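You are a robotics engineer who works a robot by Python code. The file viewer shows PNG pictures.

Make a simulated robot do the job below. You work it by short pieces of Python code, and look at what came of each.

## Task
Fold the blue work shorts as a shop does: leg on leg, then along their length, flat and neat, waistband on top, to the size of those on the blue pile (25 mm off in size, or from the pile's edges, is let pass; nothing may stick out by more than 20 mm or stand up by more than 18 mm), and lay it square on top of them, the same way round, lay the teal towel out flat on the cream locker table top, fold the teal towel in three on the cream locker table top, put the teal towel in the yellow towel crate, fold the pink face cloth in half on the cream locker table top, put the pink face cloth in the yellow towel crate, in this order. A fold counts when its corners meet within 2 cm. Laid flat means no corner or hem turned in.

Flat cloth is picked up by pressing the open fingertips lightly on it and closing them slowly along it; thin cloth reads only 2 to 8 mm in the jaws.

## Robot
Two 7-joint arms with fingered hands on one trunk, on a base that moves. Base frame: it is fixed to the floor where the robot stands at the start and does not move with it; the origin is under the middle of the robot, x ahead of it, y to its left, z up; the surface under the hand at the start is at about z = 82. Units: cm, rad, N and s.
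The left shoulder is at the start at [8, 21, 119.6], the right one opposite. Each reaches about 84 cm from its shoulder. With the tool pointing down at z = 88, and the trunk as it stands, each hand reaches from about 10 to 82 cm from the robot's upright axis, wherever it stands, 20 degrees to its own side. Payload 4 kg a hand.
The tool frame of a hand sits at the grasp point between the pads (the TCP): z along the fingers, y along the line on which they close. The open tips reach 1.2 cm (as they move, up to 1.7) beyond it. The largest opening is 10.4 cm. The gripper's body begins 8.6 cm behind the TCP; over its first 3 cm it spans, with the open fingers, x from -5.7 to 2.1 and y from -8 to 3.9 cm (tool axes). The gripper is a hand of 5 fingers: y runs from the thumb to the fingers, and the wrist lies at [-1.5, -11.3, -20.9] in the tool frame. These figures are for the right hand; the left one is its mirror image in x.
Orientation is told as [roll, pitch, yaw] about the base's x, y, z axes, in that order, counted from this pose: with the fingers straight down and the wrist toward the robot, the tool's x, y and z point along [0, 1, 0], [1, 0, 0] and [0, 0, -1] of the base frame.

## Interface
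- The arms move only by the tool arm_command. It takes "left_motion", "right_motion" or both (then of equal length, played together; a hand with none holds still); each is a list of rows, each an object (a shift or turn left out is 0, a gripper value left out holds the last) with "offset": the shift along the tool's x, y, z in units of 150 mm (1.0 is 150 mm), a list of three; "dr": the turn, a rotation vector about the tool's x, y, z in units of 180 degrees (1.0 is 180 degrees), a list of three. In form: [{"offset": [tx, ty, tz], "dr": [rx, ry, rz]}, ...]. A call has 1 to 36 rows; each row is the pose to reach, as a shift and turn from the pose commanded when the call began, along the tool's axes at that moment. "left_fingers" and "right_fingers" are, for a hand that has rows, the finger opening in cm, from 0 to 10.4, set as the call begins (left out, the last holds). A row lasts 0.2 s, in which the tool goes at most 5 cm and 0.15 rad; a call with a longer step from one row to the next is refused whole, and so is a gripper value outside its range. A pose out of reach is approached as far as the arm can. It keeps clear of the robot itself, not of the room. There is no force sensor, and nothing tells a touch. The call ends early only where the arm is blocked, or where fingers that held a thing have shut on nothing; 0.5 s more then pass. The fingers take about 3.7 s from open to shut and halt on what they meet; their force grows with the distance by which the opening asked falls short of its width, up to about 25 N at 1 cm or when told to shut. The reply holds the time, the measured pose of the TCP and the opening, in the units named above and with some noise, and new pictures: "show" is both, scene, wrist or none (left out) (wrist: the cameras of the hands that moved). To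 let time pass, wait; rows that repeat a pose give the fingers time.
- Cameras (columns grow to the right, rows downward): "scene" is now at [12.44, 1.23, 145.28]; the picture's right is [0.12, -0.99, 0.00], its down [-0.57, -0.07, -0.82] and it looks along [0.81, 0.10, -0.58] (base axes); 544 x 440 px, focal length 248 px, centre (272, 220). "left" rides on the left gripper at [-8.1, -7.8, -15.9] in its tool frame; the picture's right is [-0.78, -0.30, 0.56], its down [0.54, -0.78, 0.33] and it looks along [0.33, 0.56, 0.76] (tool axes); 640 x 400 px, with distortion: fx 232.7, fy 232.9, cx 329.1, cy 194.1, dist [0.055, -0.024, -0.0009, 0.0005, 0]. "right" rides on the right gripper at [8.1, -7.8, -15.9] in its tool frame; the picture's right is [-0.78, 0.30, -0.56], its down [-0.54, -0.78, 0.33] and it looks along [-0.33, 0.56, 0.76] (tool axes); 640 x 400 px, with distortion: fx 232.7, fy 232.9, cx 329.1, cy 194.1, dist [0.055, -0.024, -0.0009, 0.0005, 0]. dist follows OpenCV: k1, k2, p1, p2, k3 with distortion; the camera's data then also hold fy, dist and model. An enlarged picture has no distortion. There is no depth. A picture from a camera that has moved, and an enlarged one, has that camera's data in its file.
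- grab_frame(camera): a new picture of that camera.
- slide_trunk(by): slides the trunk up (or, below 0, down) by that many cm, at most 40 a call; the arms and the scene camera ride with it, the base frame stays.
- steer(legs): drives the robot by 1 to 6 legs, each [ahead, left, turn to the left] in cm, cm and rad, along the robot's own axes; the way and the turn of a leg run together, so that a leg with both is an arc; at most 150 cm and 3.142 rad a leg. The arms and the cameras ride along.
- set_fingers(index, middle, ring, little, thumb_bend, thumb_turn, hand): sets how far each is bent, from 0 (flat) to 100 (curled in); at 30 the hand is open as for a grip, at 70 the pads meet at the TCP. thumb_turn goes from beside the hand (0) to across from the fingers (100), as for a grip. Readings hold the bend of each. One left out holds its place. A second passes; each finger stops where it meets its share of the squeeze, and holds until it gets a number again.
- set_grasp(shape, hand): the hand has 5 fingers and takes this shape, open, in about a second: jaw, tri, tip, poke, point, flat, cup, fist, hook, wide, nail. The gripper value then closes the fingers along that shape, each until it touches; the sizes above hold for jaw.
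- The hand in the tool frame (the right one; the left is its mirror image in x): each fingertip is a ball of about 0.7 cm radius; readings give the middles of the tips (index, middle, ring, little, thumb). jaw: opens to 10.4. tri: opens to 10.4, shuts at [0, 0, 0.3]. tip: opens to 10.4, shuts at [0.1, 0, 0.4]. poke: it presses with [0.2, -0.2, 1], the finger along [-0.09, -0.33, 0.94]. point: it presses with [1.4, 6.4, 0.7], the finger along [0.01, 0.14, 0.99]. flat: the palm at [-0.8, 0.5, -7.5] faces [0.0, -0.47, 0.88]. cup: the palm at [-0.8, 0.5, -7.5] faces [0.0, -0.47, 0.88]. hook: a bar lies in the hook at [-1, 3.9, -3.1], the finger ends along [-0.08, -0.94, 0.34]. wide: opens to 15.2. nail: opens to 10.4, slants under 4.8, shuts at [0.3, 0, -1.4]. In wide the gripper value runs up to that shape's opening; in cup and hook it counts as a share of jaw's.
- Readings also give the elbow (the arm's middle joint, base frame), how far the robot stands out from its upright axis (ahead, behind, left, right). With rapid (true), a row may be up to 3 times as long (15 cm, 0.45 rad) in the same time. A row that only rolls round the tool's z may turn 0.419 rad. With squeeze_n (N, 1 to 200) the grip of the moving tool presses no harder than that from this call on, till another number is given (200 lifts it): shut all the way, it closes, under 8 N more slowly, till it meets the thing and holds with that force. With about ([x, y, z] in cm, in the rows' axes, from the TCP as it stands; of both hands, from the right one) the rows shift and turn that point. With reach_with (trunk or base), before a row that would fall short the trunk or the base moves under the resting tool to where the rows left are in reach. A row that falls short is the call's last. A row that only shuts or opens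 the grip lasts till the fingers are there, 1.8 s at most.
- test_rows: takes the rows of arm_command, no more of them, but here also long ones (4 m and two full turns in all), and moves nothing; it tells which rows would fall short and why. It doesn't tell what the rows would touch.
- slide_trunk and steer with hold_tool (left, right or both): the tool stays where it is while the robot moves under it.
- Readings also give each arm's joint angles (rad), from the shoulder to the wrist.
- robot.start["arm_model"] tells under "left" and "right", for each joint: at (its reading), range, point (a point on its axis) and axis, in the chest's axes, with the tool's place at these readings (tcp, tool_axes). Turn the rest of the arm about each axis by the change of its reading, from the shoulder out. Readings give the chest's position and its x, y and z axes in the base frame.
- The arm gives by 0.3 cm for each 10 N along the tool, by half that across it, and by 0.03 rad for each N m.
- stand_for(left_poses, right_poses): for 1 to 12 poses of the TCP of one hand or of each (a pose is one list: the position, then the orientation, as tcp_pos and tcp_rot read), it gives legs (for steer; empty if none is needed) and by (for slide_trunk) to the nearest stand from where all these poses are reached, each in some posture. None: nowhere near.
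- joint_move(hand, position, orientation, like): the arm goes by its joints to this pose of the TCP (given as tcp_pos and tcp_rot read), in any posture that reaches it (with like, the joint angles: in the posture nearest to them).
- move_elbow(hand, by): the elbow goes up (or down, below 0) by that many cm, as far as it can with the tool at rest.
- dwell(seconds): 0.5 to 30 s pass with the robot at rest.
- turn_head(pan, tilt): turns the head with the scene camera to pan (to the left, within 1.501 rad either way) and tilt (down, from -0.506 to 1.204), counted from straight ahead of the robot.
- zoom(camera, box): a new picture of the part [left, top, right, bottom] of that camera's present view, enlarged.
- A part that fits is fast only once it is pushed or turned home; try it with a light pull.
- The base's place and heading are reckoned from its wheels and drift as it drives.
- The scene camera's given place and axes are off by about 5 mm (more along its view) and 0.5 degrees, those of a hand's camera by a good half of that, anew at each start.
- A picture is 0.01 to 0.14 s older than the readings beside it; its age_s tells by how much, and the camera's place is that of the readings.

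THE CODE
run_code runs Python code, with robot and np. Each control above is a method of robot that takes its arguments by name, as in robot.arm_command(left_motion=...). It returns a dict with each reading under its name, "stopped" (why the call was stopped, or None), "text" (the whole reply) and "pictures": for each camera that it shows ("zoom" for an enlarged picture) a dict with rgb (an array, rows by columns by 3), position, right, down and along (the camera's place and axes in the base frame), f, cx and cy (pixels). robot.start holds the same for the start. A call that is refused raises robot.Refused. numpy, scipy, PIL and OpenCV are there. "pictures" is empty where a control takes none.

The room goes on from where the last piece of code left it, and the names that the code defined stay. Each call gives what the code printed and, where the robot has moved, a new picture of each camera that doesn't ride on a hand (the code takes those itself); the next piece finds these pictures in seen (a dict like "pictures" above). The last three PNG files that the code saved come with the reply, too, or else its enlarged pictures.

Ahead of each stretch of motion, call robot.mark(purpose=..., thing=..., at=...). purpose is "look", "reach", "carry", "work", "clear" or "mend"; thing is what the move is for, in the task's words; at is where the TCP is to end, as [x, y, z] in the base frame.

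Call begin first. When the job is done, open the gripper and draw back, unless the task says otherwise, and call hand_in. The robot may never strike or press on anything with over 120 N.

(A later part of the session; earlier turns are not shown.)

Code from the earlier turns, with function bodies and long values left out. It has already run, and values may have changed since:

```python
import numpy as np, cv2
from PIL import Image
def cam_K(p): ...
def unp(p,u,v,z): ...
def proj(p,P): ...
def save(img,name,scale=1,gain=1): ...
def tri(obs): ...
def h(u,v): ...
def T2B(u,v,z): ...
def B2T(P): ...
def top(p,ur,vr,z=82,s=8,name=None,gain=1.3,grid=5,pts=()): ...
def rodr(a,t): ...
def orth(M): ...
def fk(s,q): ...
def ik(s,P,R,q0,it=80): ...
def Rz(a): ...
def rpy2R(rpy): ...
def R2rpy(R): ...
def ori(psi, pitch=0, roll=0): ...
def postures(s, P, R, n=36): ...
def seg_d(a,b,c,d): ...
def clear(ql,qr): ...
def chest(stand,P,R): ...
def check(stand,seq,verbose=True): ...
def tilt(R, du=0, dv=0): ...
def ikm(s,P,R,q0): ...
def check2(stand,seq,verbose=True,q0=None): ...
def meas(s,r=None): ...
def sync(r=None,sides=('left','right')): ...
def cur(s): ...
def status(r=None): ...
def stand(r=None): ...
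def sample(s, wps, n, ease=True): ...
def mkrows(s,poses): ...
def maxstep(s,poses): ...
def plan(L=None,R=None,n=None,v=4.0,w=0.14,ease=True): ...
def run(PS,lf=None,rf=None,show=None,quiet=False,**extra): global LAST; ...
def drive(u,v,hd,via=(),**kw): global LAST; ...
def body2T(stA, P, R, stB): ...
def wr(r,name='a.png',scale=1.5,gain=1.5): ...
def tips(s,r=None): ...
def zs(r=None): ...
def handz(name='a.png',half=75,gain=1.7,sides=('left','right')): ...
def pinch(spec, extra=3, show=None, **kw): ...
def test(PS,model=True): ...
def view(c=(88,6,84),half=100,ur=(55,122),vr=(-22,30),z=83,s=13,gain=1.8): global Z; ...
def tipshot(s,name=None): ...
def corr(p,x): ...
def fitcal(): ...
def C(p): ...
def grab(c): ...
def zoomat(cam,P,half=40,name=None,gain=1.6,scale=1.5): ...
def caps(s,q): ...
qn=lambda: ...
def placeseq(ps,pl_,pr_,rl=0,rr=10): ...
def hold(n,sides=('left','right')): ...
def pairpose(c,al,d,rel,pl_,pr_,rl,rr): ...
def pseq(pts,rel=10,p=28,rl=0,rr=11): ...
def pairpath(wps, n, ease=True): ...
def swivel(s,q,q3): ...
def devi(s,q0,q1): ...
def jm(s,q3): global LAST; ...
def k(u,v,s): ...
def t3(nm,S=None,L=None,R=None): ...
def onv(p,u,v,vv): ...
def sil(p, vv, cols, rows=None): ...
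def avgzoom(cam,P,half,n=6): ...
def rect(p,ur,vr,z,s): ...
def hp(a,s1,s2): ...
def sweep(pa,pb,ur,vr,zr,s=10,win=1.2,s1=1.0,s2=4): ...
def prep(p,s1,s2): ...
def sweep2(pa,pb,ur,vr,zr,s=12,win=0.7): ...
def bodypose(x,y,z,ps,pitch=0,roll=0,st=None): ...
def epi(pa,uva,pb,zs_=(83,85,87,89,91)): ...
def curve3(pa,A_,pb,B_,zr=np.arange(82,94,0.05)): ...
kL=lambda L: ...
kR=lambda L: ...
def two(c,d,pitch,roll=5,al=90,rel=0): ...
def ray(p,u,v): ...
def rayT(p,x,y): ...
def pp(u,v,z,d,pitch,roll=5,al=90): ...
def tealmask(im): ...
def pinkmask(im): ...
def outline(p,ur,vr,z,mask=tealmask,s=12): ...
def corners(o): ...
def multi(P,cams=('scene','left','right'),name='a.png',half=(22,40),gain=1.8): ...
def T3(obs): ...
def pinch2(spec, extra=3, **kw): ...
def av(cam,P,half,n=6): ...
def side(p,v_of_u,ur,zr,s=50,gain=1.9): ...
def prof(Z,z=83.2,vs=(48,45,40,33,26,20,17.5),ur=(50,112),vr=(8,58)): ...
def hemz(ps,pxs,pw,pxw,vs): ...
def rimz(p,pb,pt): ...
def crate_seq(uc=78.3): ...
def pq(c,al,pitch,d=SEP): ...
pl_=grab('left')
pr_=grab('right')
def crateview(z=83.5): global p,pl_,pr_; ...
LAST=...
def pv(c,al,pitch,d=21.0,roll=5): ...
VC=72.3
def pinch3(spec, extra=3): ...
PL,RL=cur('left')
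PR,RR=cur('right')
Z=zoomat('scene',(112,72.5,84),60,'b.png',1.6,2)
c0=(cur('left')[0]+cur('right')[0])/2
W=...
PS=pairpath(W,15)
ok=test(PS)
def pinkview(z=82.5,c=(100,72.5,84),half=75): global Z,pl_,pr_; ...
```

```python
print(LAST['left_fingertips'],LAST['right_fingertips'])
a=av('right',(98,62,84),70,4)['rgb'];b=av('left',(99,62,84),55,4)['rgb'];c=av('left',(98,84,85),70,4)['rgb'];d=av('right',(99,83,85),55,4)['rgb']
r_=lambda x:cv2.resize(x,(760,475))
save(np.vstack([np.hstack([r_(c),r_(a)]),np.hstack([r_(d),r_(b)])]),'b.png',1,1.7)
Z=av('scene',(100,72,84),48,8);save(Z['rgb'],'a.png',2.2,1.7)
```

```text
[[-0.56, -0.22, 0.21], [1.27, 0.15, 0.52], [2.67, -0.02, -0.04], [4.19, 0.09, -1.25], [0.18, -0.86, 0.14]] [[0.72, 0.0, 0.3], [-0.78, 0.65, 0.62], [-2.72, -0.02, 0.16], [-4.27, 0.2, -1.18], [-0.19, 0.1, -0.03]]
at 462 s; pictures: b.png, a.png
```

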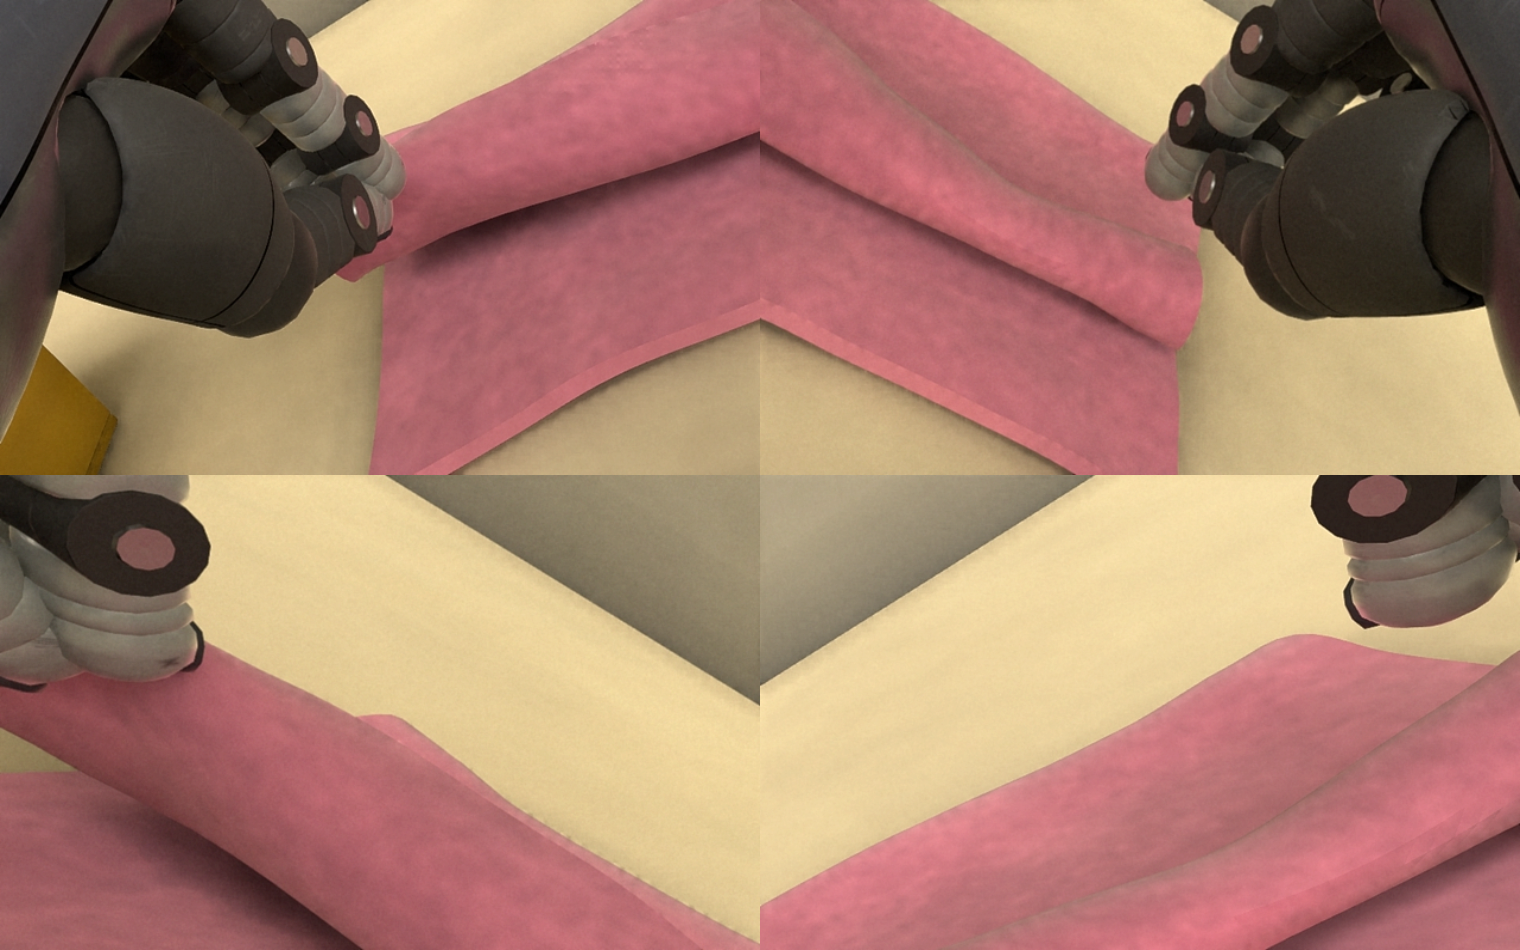

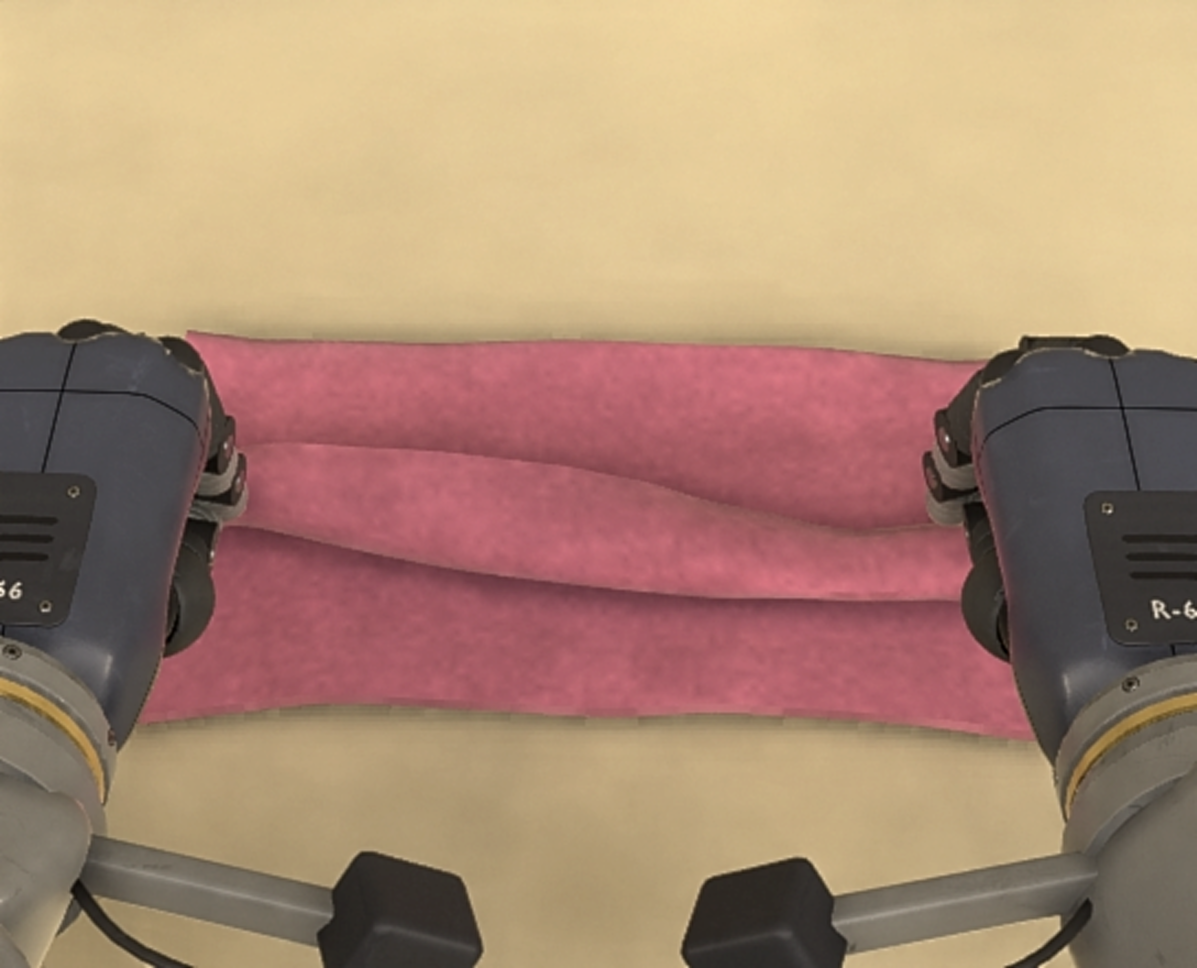

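```python
old_r=av('right',(98,62,84),70,4)
robot.mark(purpose='mend',thing='pink face cloth',at=T2B(98.5,61.9,84.1).tolist())
PS=plan(R=[(1,(98.5,61.9,86.6),ori(0,6,5))],n=8)
test(PS);run(PS,rf=3.5)
new_r=av('right',(98,62,84),70,4)
r_=lambda x:cv2.resize(x,(760,475))
save(np.hstack([r_(old_r['rgb']),r_(new_r['rgb'])]),'b.png',1,1.7)
Z=av('scene',(100,66,84),35,8);save(Z['rgb'],'a.png',2,1.7)
ims=[top(q,(89,110),(55,72),z=83.5,s=28,name='c.png',gain=1.7,grid=1) for q in(old_r,new_r,Z)]
Image.fromarray(np.hstack(ims)).save('c.png')
```

```text
n [8] [array([0.25, 0.09])] every row is in reach
model err 0.0 0.0 min clr 2.2 at 0
t 464.2 stopped None stand [44.32 72.51] 0.3 chest z 119.16
left T [97.37 83.2  87.2 ] err [-0.02  0.   -0.1 ] rerr 0.005 w 0.0 psi -1 z [ 0.61 -0.09 -0.79] elb [ 71.09 114.27 107.9 ] q [ 0.76  1.15 -2.2   1.84 -0.51 -1.2   2.  ]
right T [98.52 61.91 86.49] err [ 0.02  0.01 -0.11] rerr 0.001 w 3.24 psi 0 z [ 0.11  0.09 -0.99] elb [64.05 40.43 93.9 ] q [ 0.66  0.59 -1.18  1.74  0.18 -1.28  0.69]
at 464 s; pictures: scene, b.png, a.png, c.png
```

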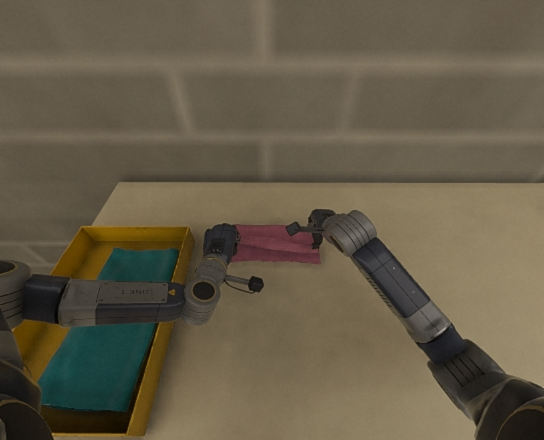

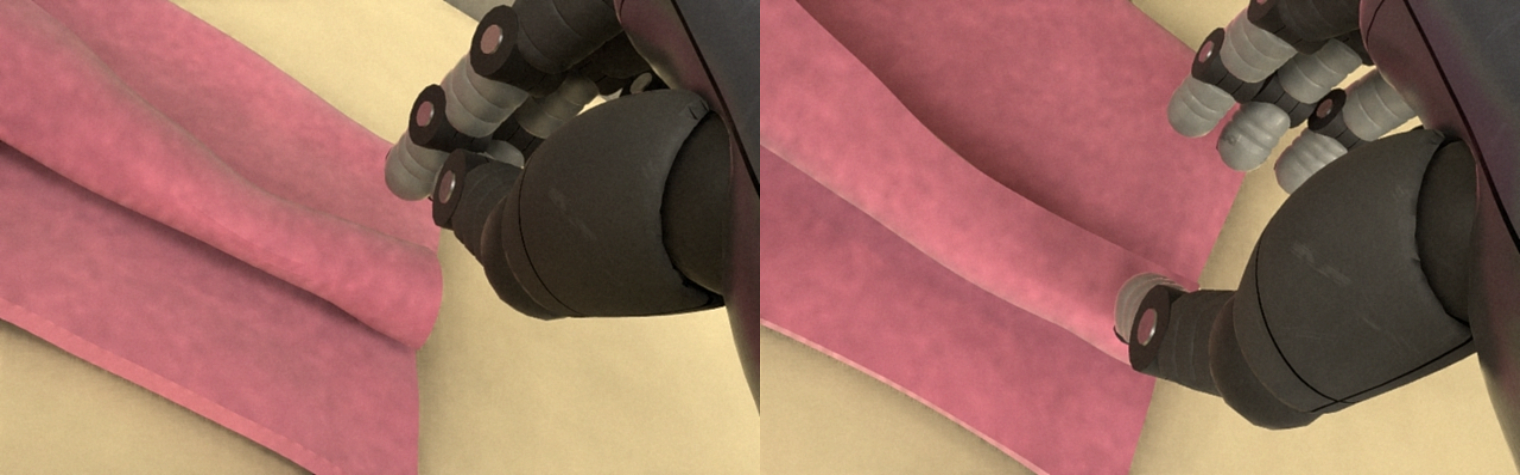

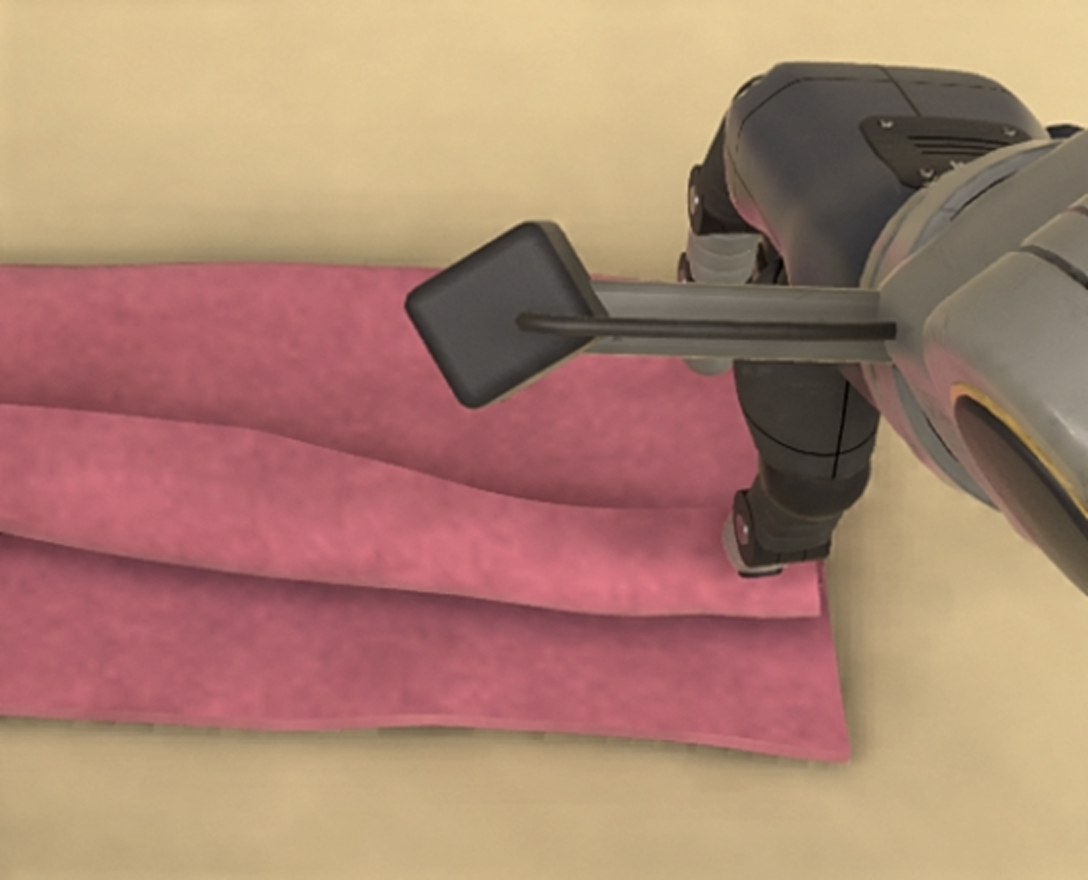

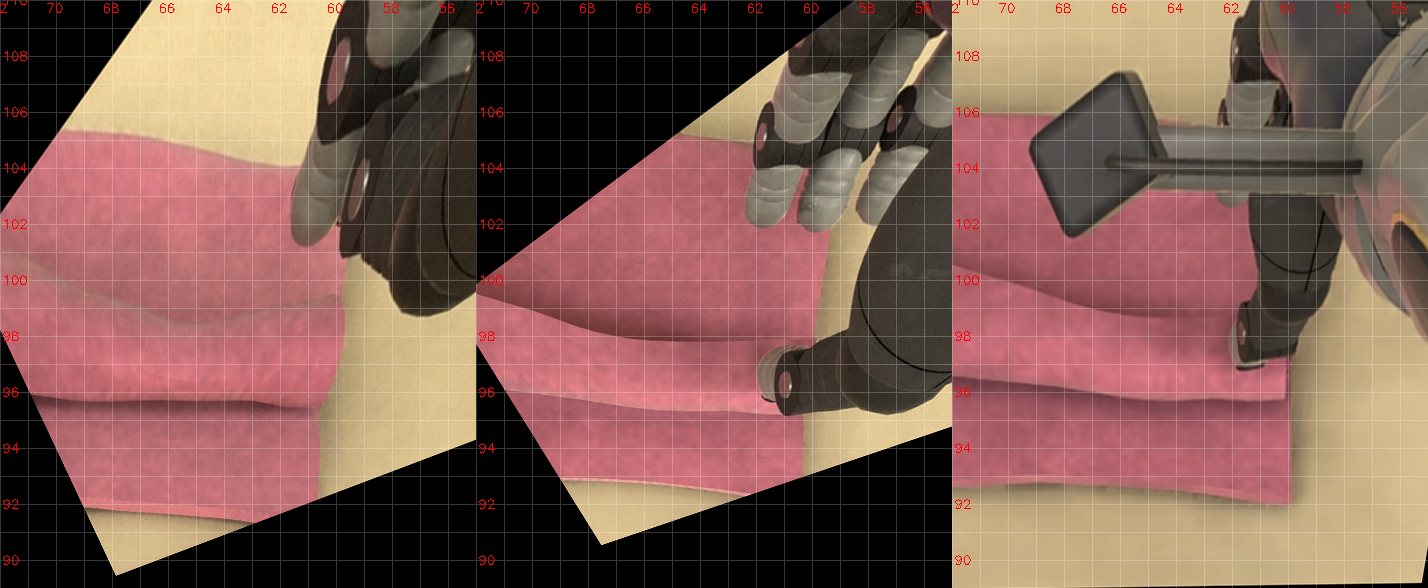

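```python
a=av('scene',(96.5,61.5,83.5),11,12)['rgb'];b=av('right',(96,65,83.5),35,8)['rgb'];c=av('left',(97,82,85.5),35,8)['rgb'];d=av('left',(97,72,84.5),45,8)['rgb']
r_=lambda x:cv2.resize(x,(760,520),interpolation=cv2.INTER_CUBIC)
save(np.vstack([np.hstack([r_(a),r_(b)]),np.hstack([r_(c),r_(d)])]),'b.png',1,1.7)
save(old_r['rgb'][130:330,250:450],'a.png',4,1.8)
```

```text
at 464 s; pictures: b.png, a.png
```

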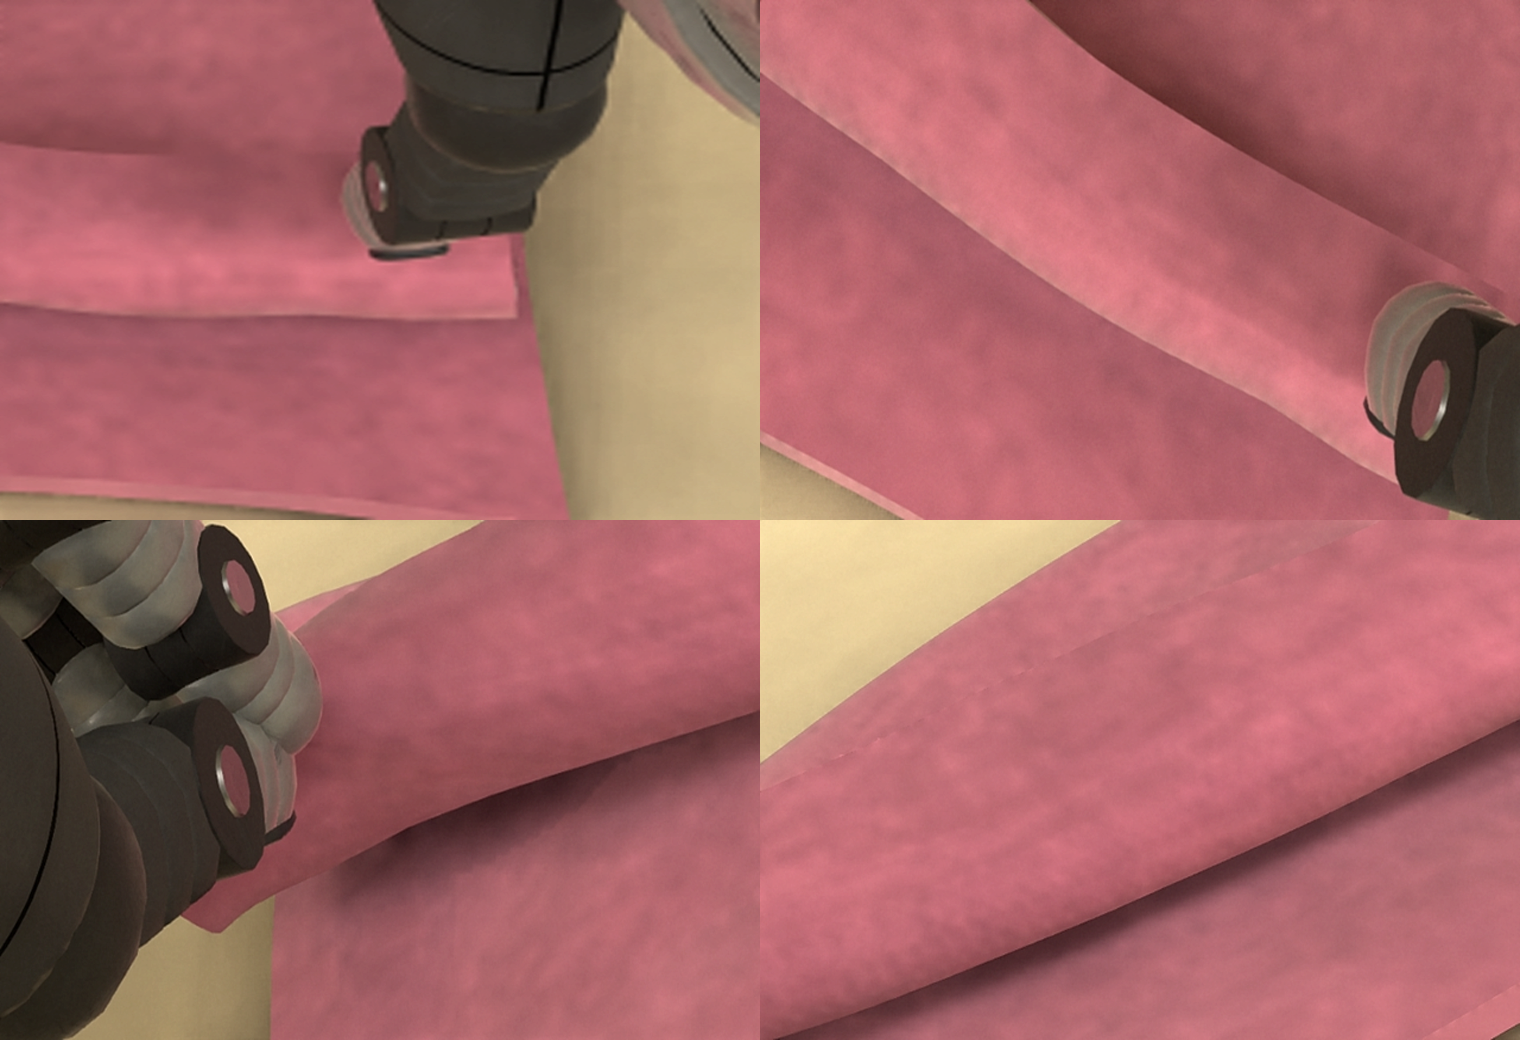

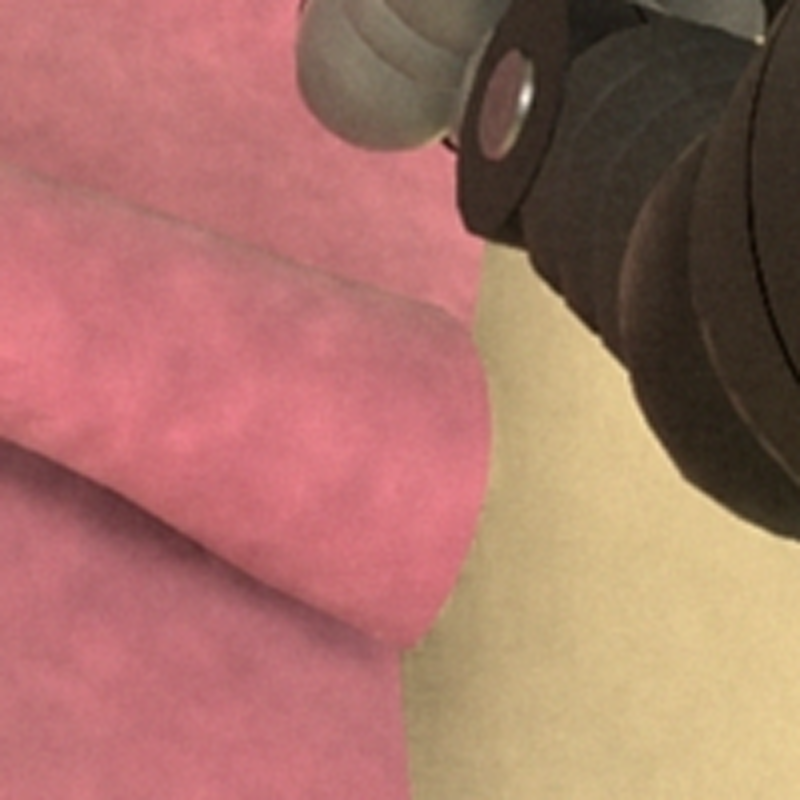

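```python
robot.mark(purpose='work',thing='pink face cloth',at=T2B(95,83.2,85.6).tolist())
PS=plan(L=[(1,(95.0,83.2,85.7),ori(0,44,-5))],n=4)
test(PS);run(PS)
print(tips('left'))
pinkview(z=83,half=55)
```

```text
n [4] [array([0.91, 0.03])] every row is in reach
model err 0.0 0.0 min clr 8.4 at 0
t 465.5 stopped None stand [44.32 72.51] 0.3 chest z 119.16
left T [94.96 83.17 85.6 ] err [-0.04 -0.03 -0.1 ] rerr 0.01 w 0.0 psi -1 z [ 0.69 -0.09 -0.72] elb [ 69.77 113.8  105.3 ] q [ 0.79  1.04 -2.33  1.81 -0.74 -1.31  2.08]
right T [98.53 61.9  86.51] err [ 0.03 -0.   -0.09] rerr 0.002 w 3.24 psi 0 z [ 0.11  0.09 -0.99] elb [64.05 40.43 93.9 ] q [ 0.66  0.59 -1.18  1.74  0.18 -1.28  0.69]
[[94.91 82.6  85.33]
 [95.62 84.39 85.41]
 [95.1  85.84 85.46]
 [94.45 87.46 86.31]
 [94.58 83.43 84.87]]
at 466 s; pictures: scene, a.png, c.png, b.png
```

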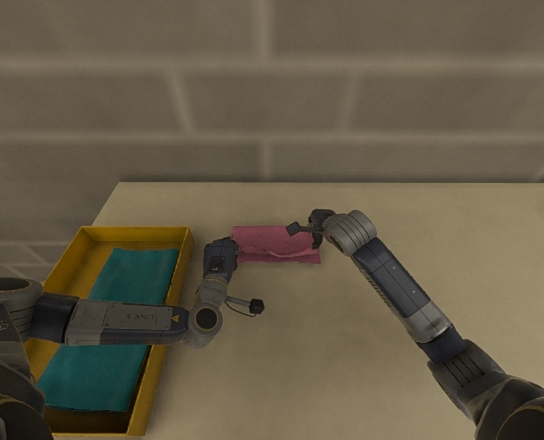

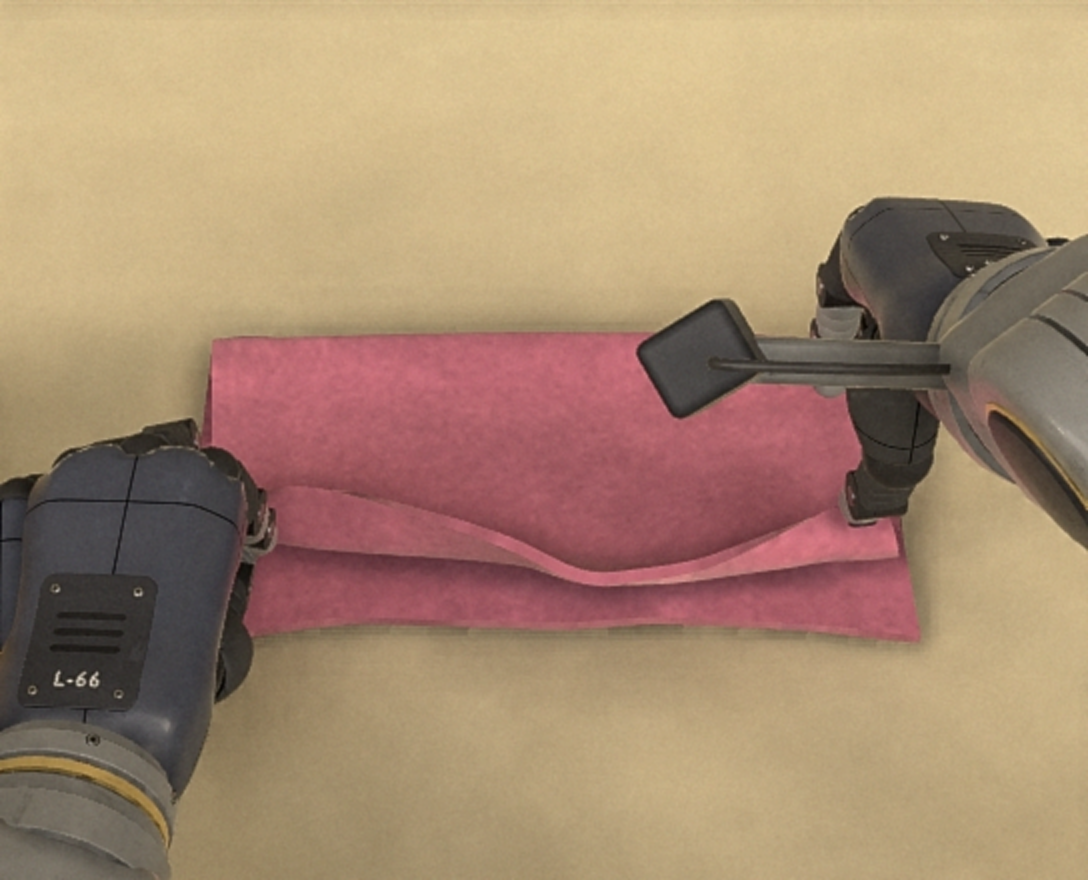

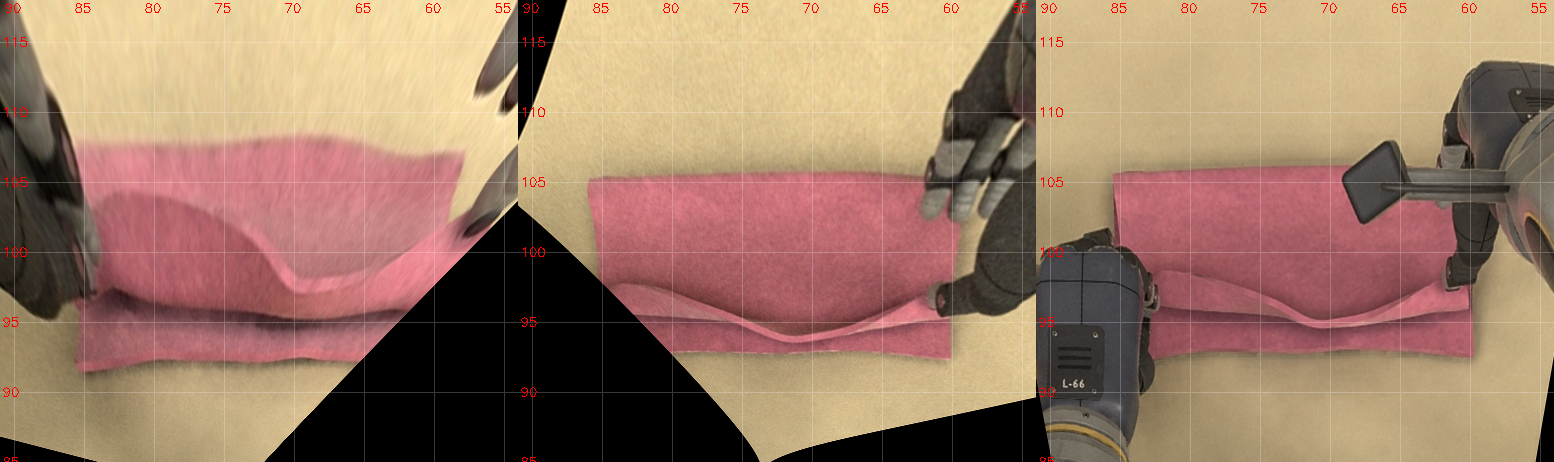

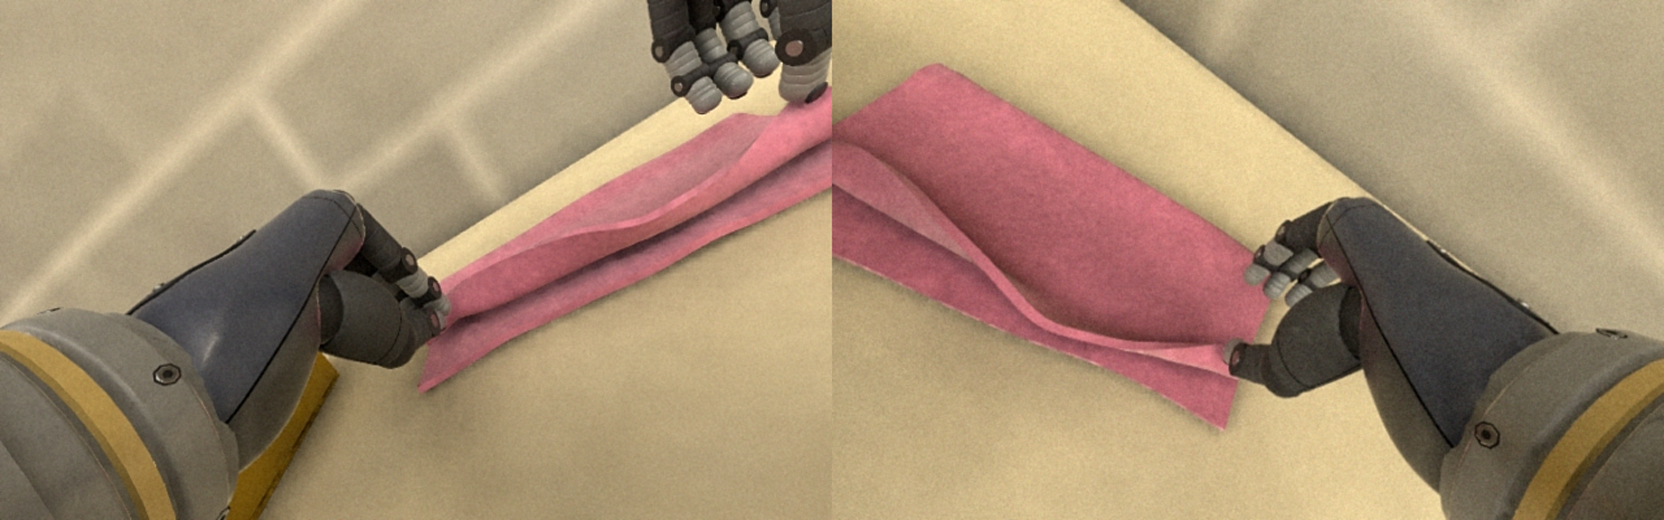

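```python
robot.mark(purpose='work',thing='pink face cloth',at=T2B(91,62.8,86).tolist())
PS=plan(L=[(0.35,(95.0,83.2,85.7),ori(0,44,-5)),(1,(94.3,83.2,85.9),ori(0,44,-5))],
        R=[(0.3,(96.6,62.6,85.7),ori(0,8,5)),(0.6,(94.4,62.8,85.0),ori(0,12,5)),(1,(91.3,62.8,85.2),ori(0,16,5))],n=9)
test(PS);run(PS,lf=2.6)
print(tips('left'),tips('right'))
pinkview(z=83,half=55)
```

```text
n [9, 9] [array([0.19, 0.  ]), array([1.18, 0.04])] every row is in reach
model err 0.0 0.0 min clr 4.2 at 8
t 468.0 stopped None stand [44.32 72.51] 0.3 chest z 119.04
left T [94.22 83.24 85.82] err [-0.08  0.04 -0.08] rerr 0.011 w 2.48 psi -1 z [ 0.69 -0.09 -0.72] elb [ 69.8  114.02 105.4 ] q [ 0.8   1.05 -2.35  1.84 -0.74 -1.33  2.08]
right T [91.32 62.78 85.08] err [ 0.02 -0.02 -0.12] rerr 0.004 w 3.24 psi 0 z [ 0.28  0.09 -0.96] elb [52.11 42.97 90.3 ] q [ 1.39  0.27 -1.9   2.   -0.2  -1.09  0.67]
[[95.91 82.6  86.94]
 [96.   84.35 86.82]
 [95.83 85.86 87.  ]
 [95.24 87.48 87.94]
 [92.87 83.25 84.16]] [[93.79 63.43 85.4 ]
 [93.77 61.79 85.28]
 [93.75 59.97 85.45]
 [93.66 58.41 86.57]
 [88.94 62.81 84.12]]
at 468 s; pictures: scene, a.png, c.png, b.png
```

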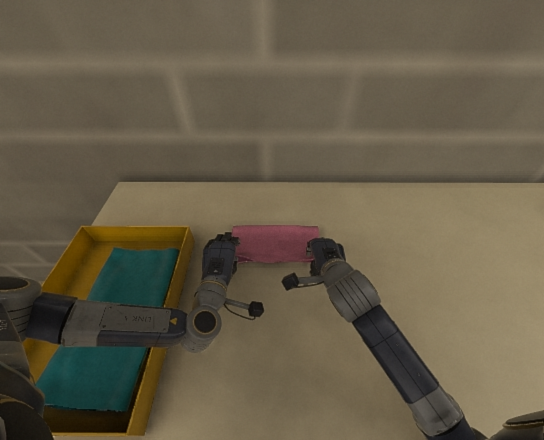

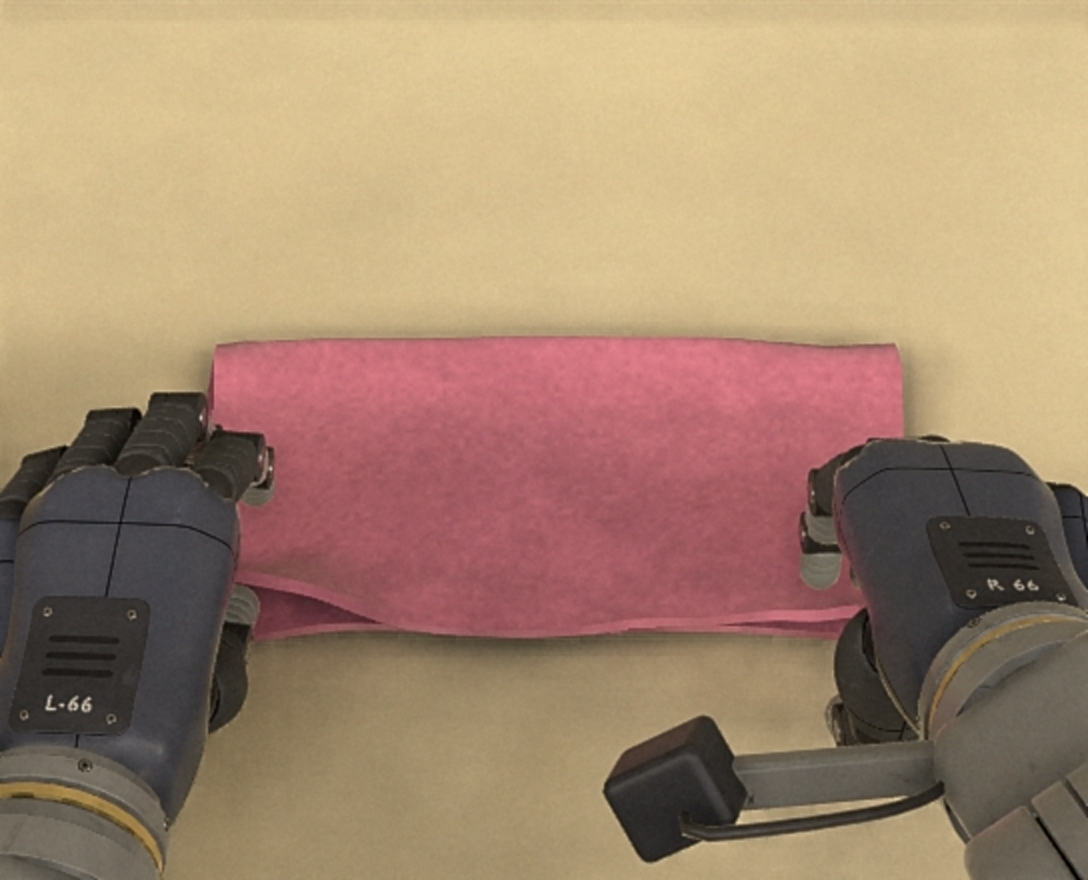

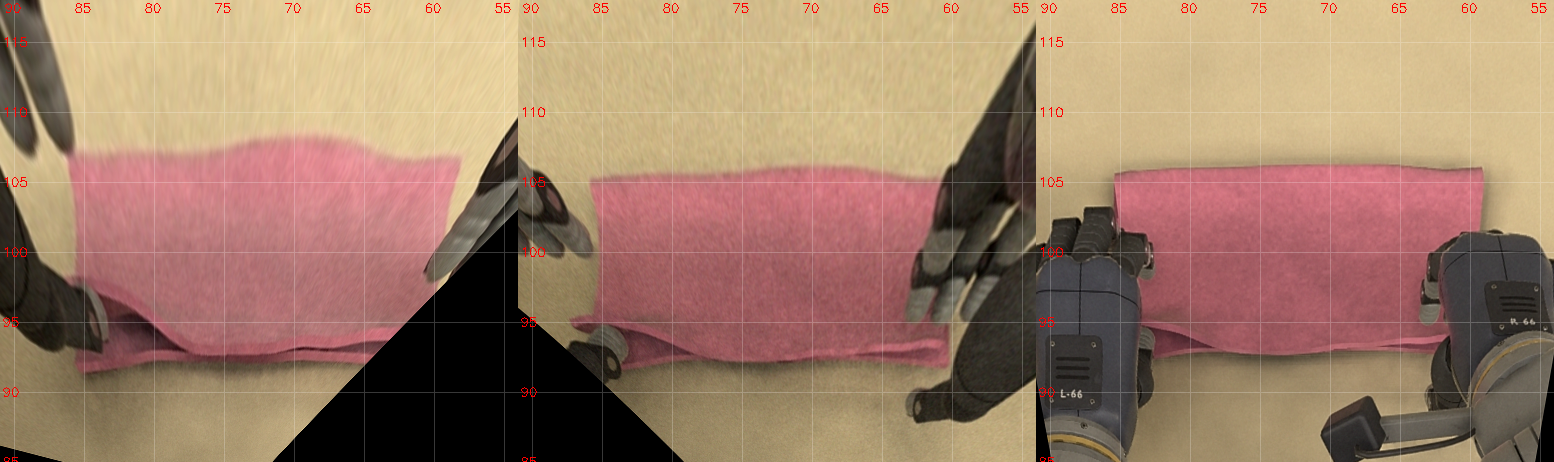

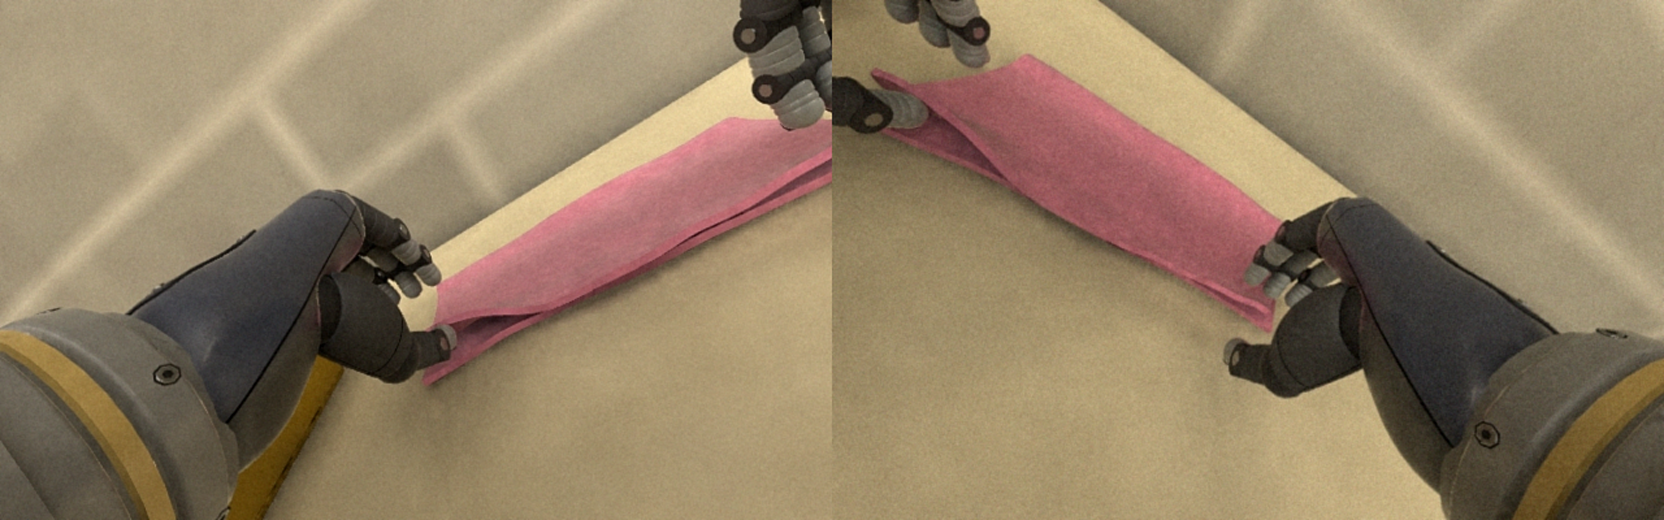

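```python
robot.mark(purpose='clear',thing='pink face cloth',at=T2B(101,83,93).tolist())
PS=plan(L=[(0.28,(91.3,83.2,85.9),ori(0,43,-5)),(0.55,(92.5,83.2,90.5),ori(0,28,-5)),(1,(101,83,93),ori(0,3,-5))],
        R=[(0.28,(91.3,62.6,88),ori(0,15,5)),(0.55,(94,62.2,91.5),ori(0,10,5)),(1,(101,61.8,93),ori(0,3,5))],n=13)
test(PS);run(PS)
pinkview(z=82.8,half=55)
Z=av('scene',(99,72.5,83),45,8);save(Z['rgb'],'a.png',2.2,1.7)
```

```text
n [13, 13] [array([2.25, 0.1 ]), array([1.92, 0.03])] every row is in reach
model err 0.0 0.0 min clr 2.1 at 12
t 471.0 stopped None stand [44.32 72.51] 0.3 chest z 118.92
left T [101.02  82.95  92.96] err [ 0.02 -0.05 -0.04] rerr 0.005 w 2.48 psi 0 z [ 0.05 -0.08 -1.  ] elb [ 75.38 112.93 117.8 ] q [ 0.62  1.52 -1.73  1.67  0.86 -1.06  1.3 ]
right T [101.02  61.82  92.93] err [ 0.02  0.02 -0.07] rerr 0.003 w 3.24 psi 0 z [ 0.05  0.09 -0.99] elb [70.09 40.46 97.4 ] q [ 0.49  0.81 -0.97  1.68  0.37 -1.48  0.67]
at 471 s; pictures: scene, c.png, b.png, a.png
```

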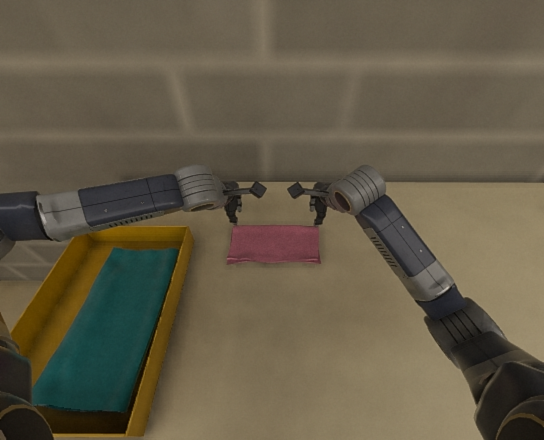

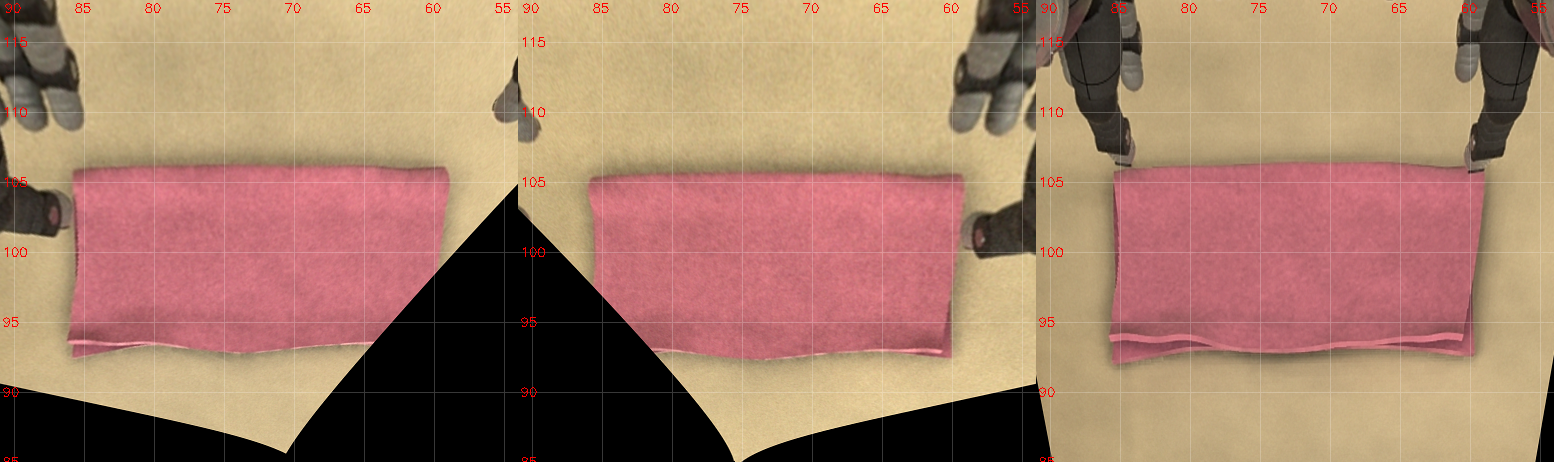

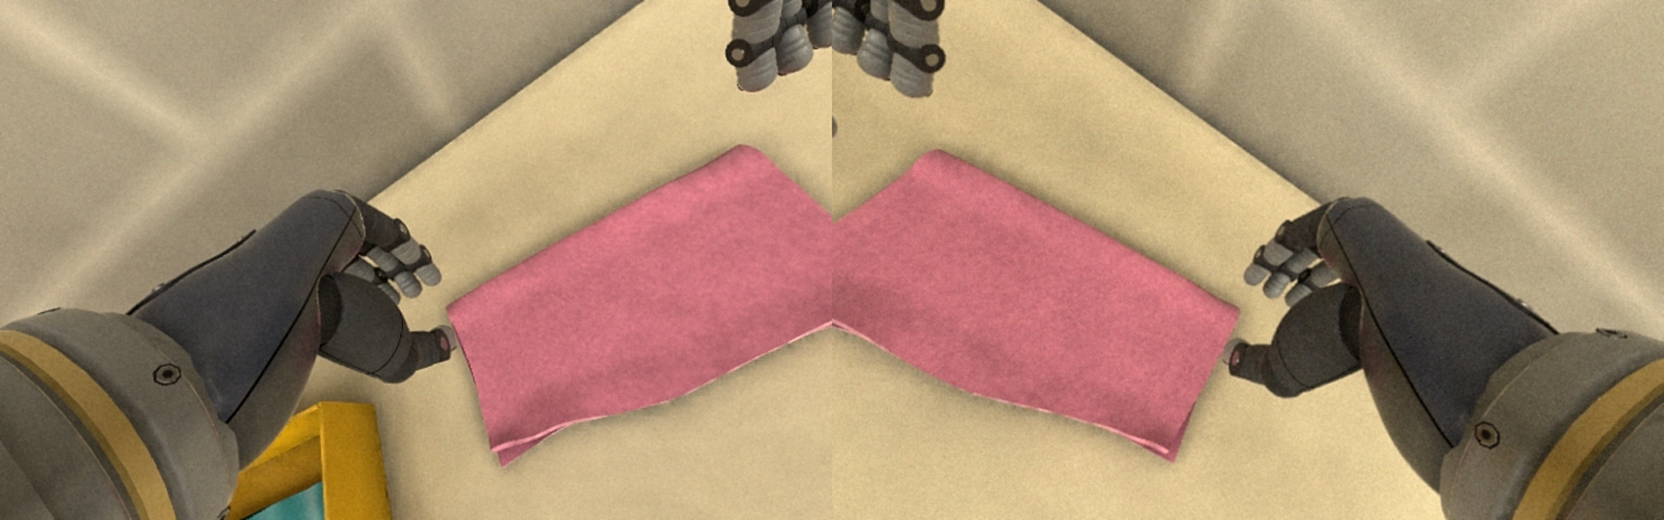

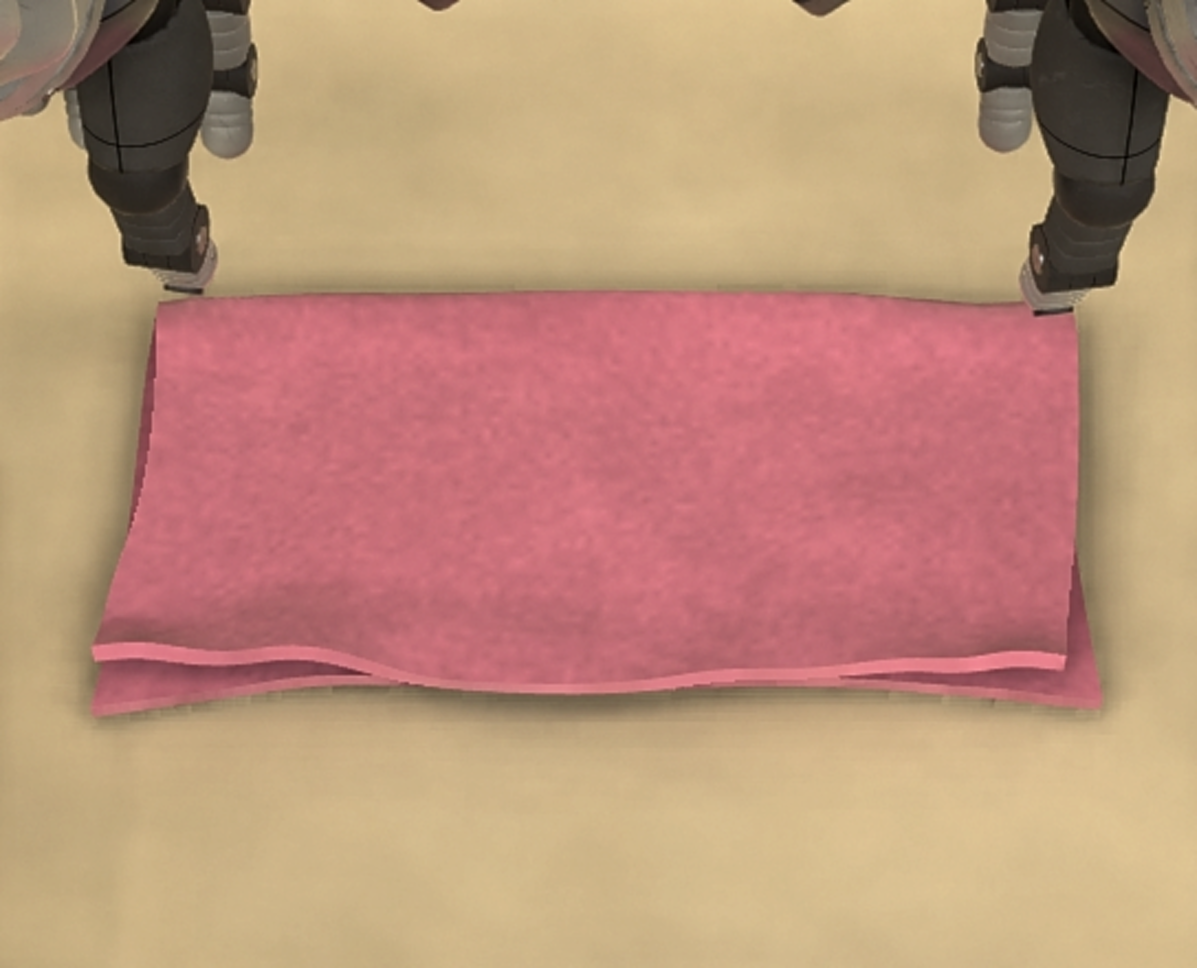

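```python
ZS={}
ZS['sl']=av('scene',(93,85.5,83),12,10);ZS['sr']=av('scene',(93,60,83),12,10)
ZS['l']=av('left',(93,85.5,83),25,6);ZS['r']=av('right',(93,60,83),25,6)
def padto(i): return cv2.copyMakeBorder(i,0,440-i.shape[0],0,640-i.shape[1],cv2.BORDER_CONSTANT)
print({k_:v_['rgb'].shape for k_,v_ in ZS.items()})
save(np.vstack([np.hstack([padto(ZS['sl']['rgb']),padto(ZS['sr']['rgb'])]),np.hstack([padto(ZS['l']['rgb']),padto(ZS['r']['rgb'])])]),'a.png',1,1.7)
```

```text
{'sl': (440, 544, 3), 'sr': (440, 544, 3), 'l': (397, 640, 3), 'r': (397, 640, 3)}
at 471 s; pictures: a.png
```

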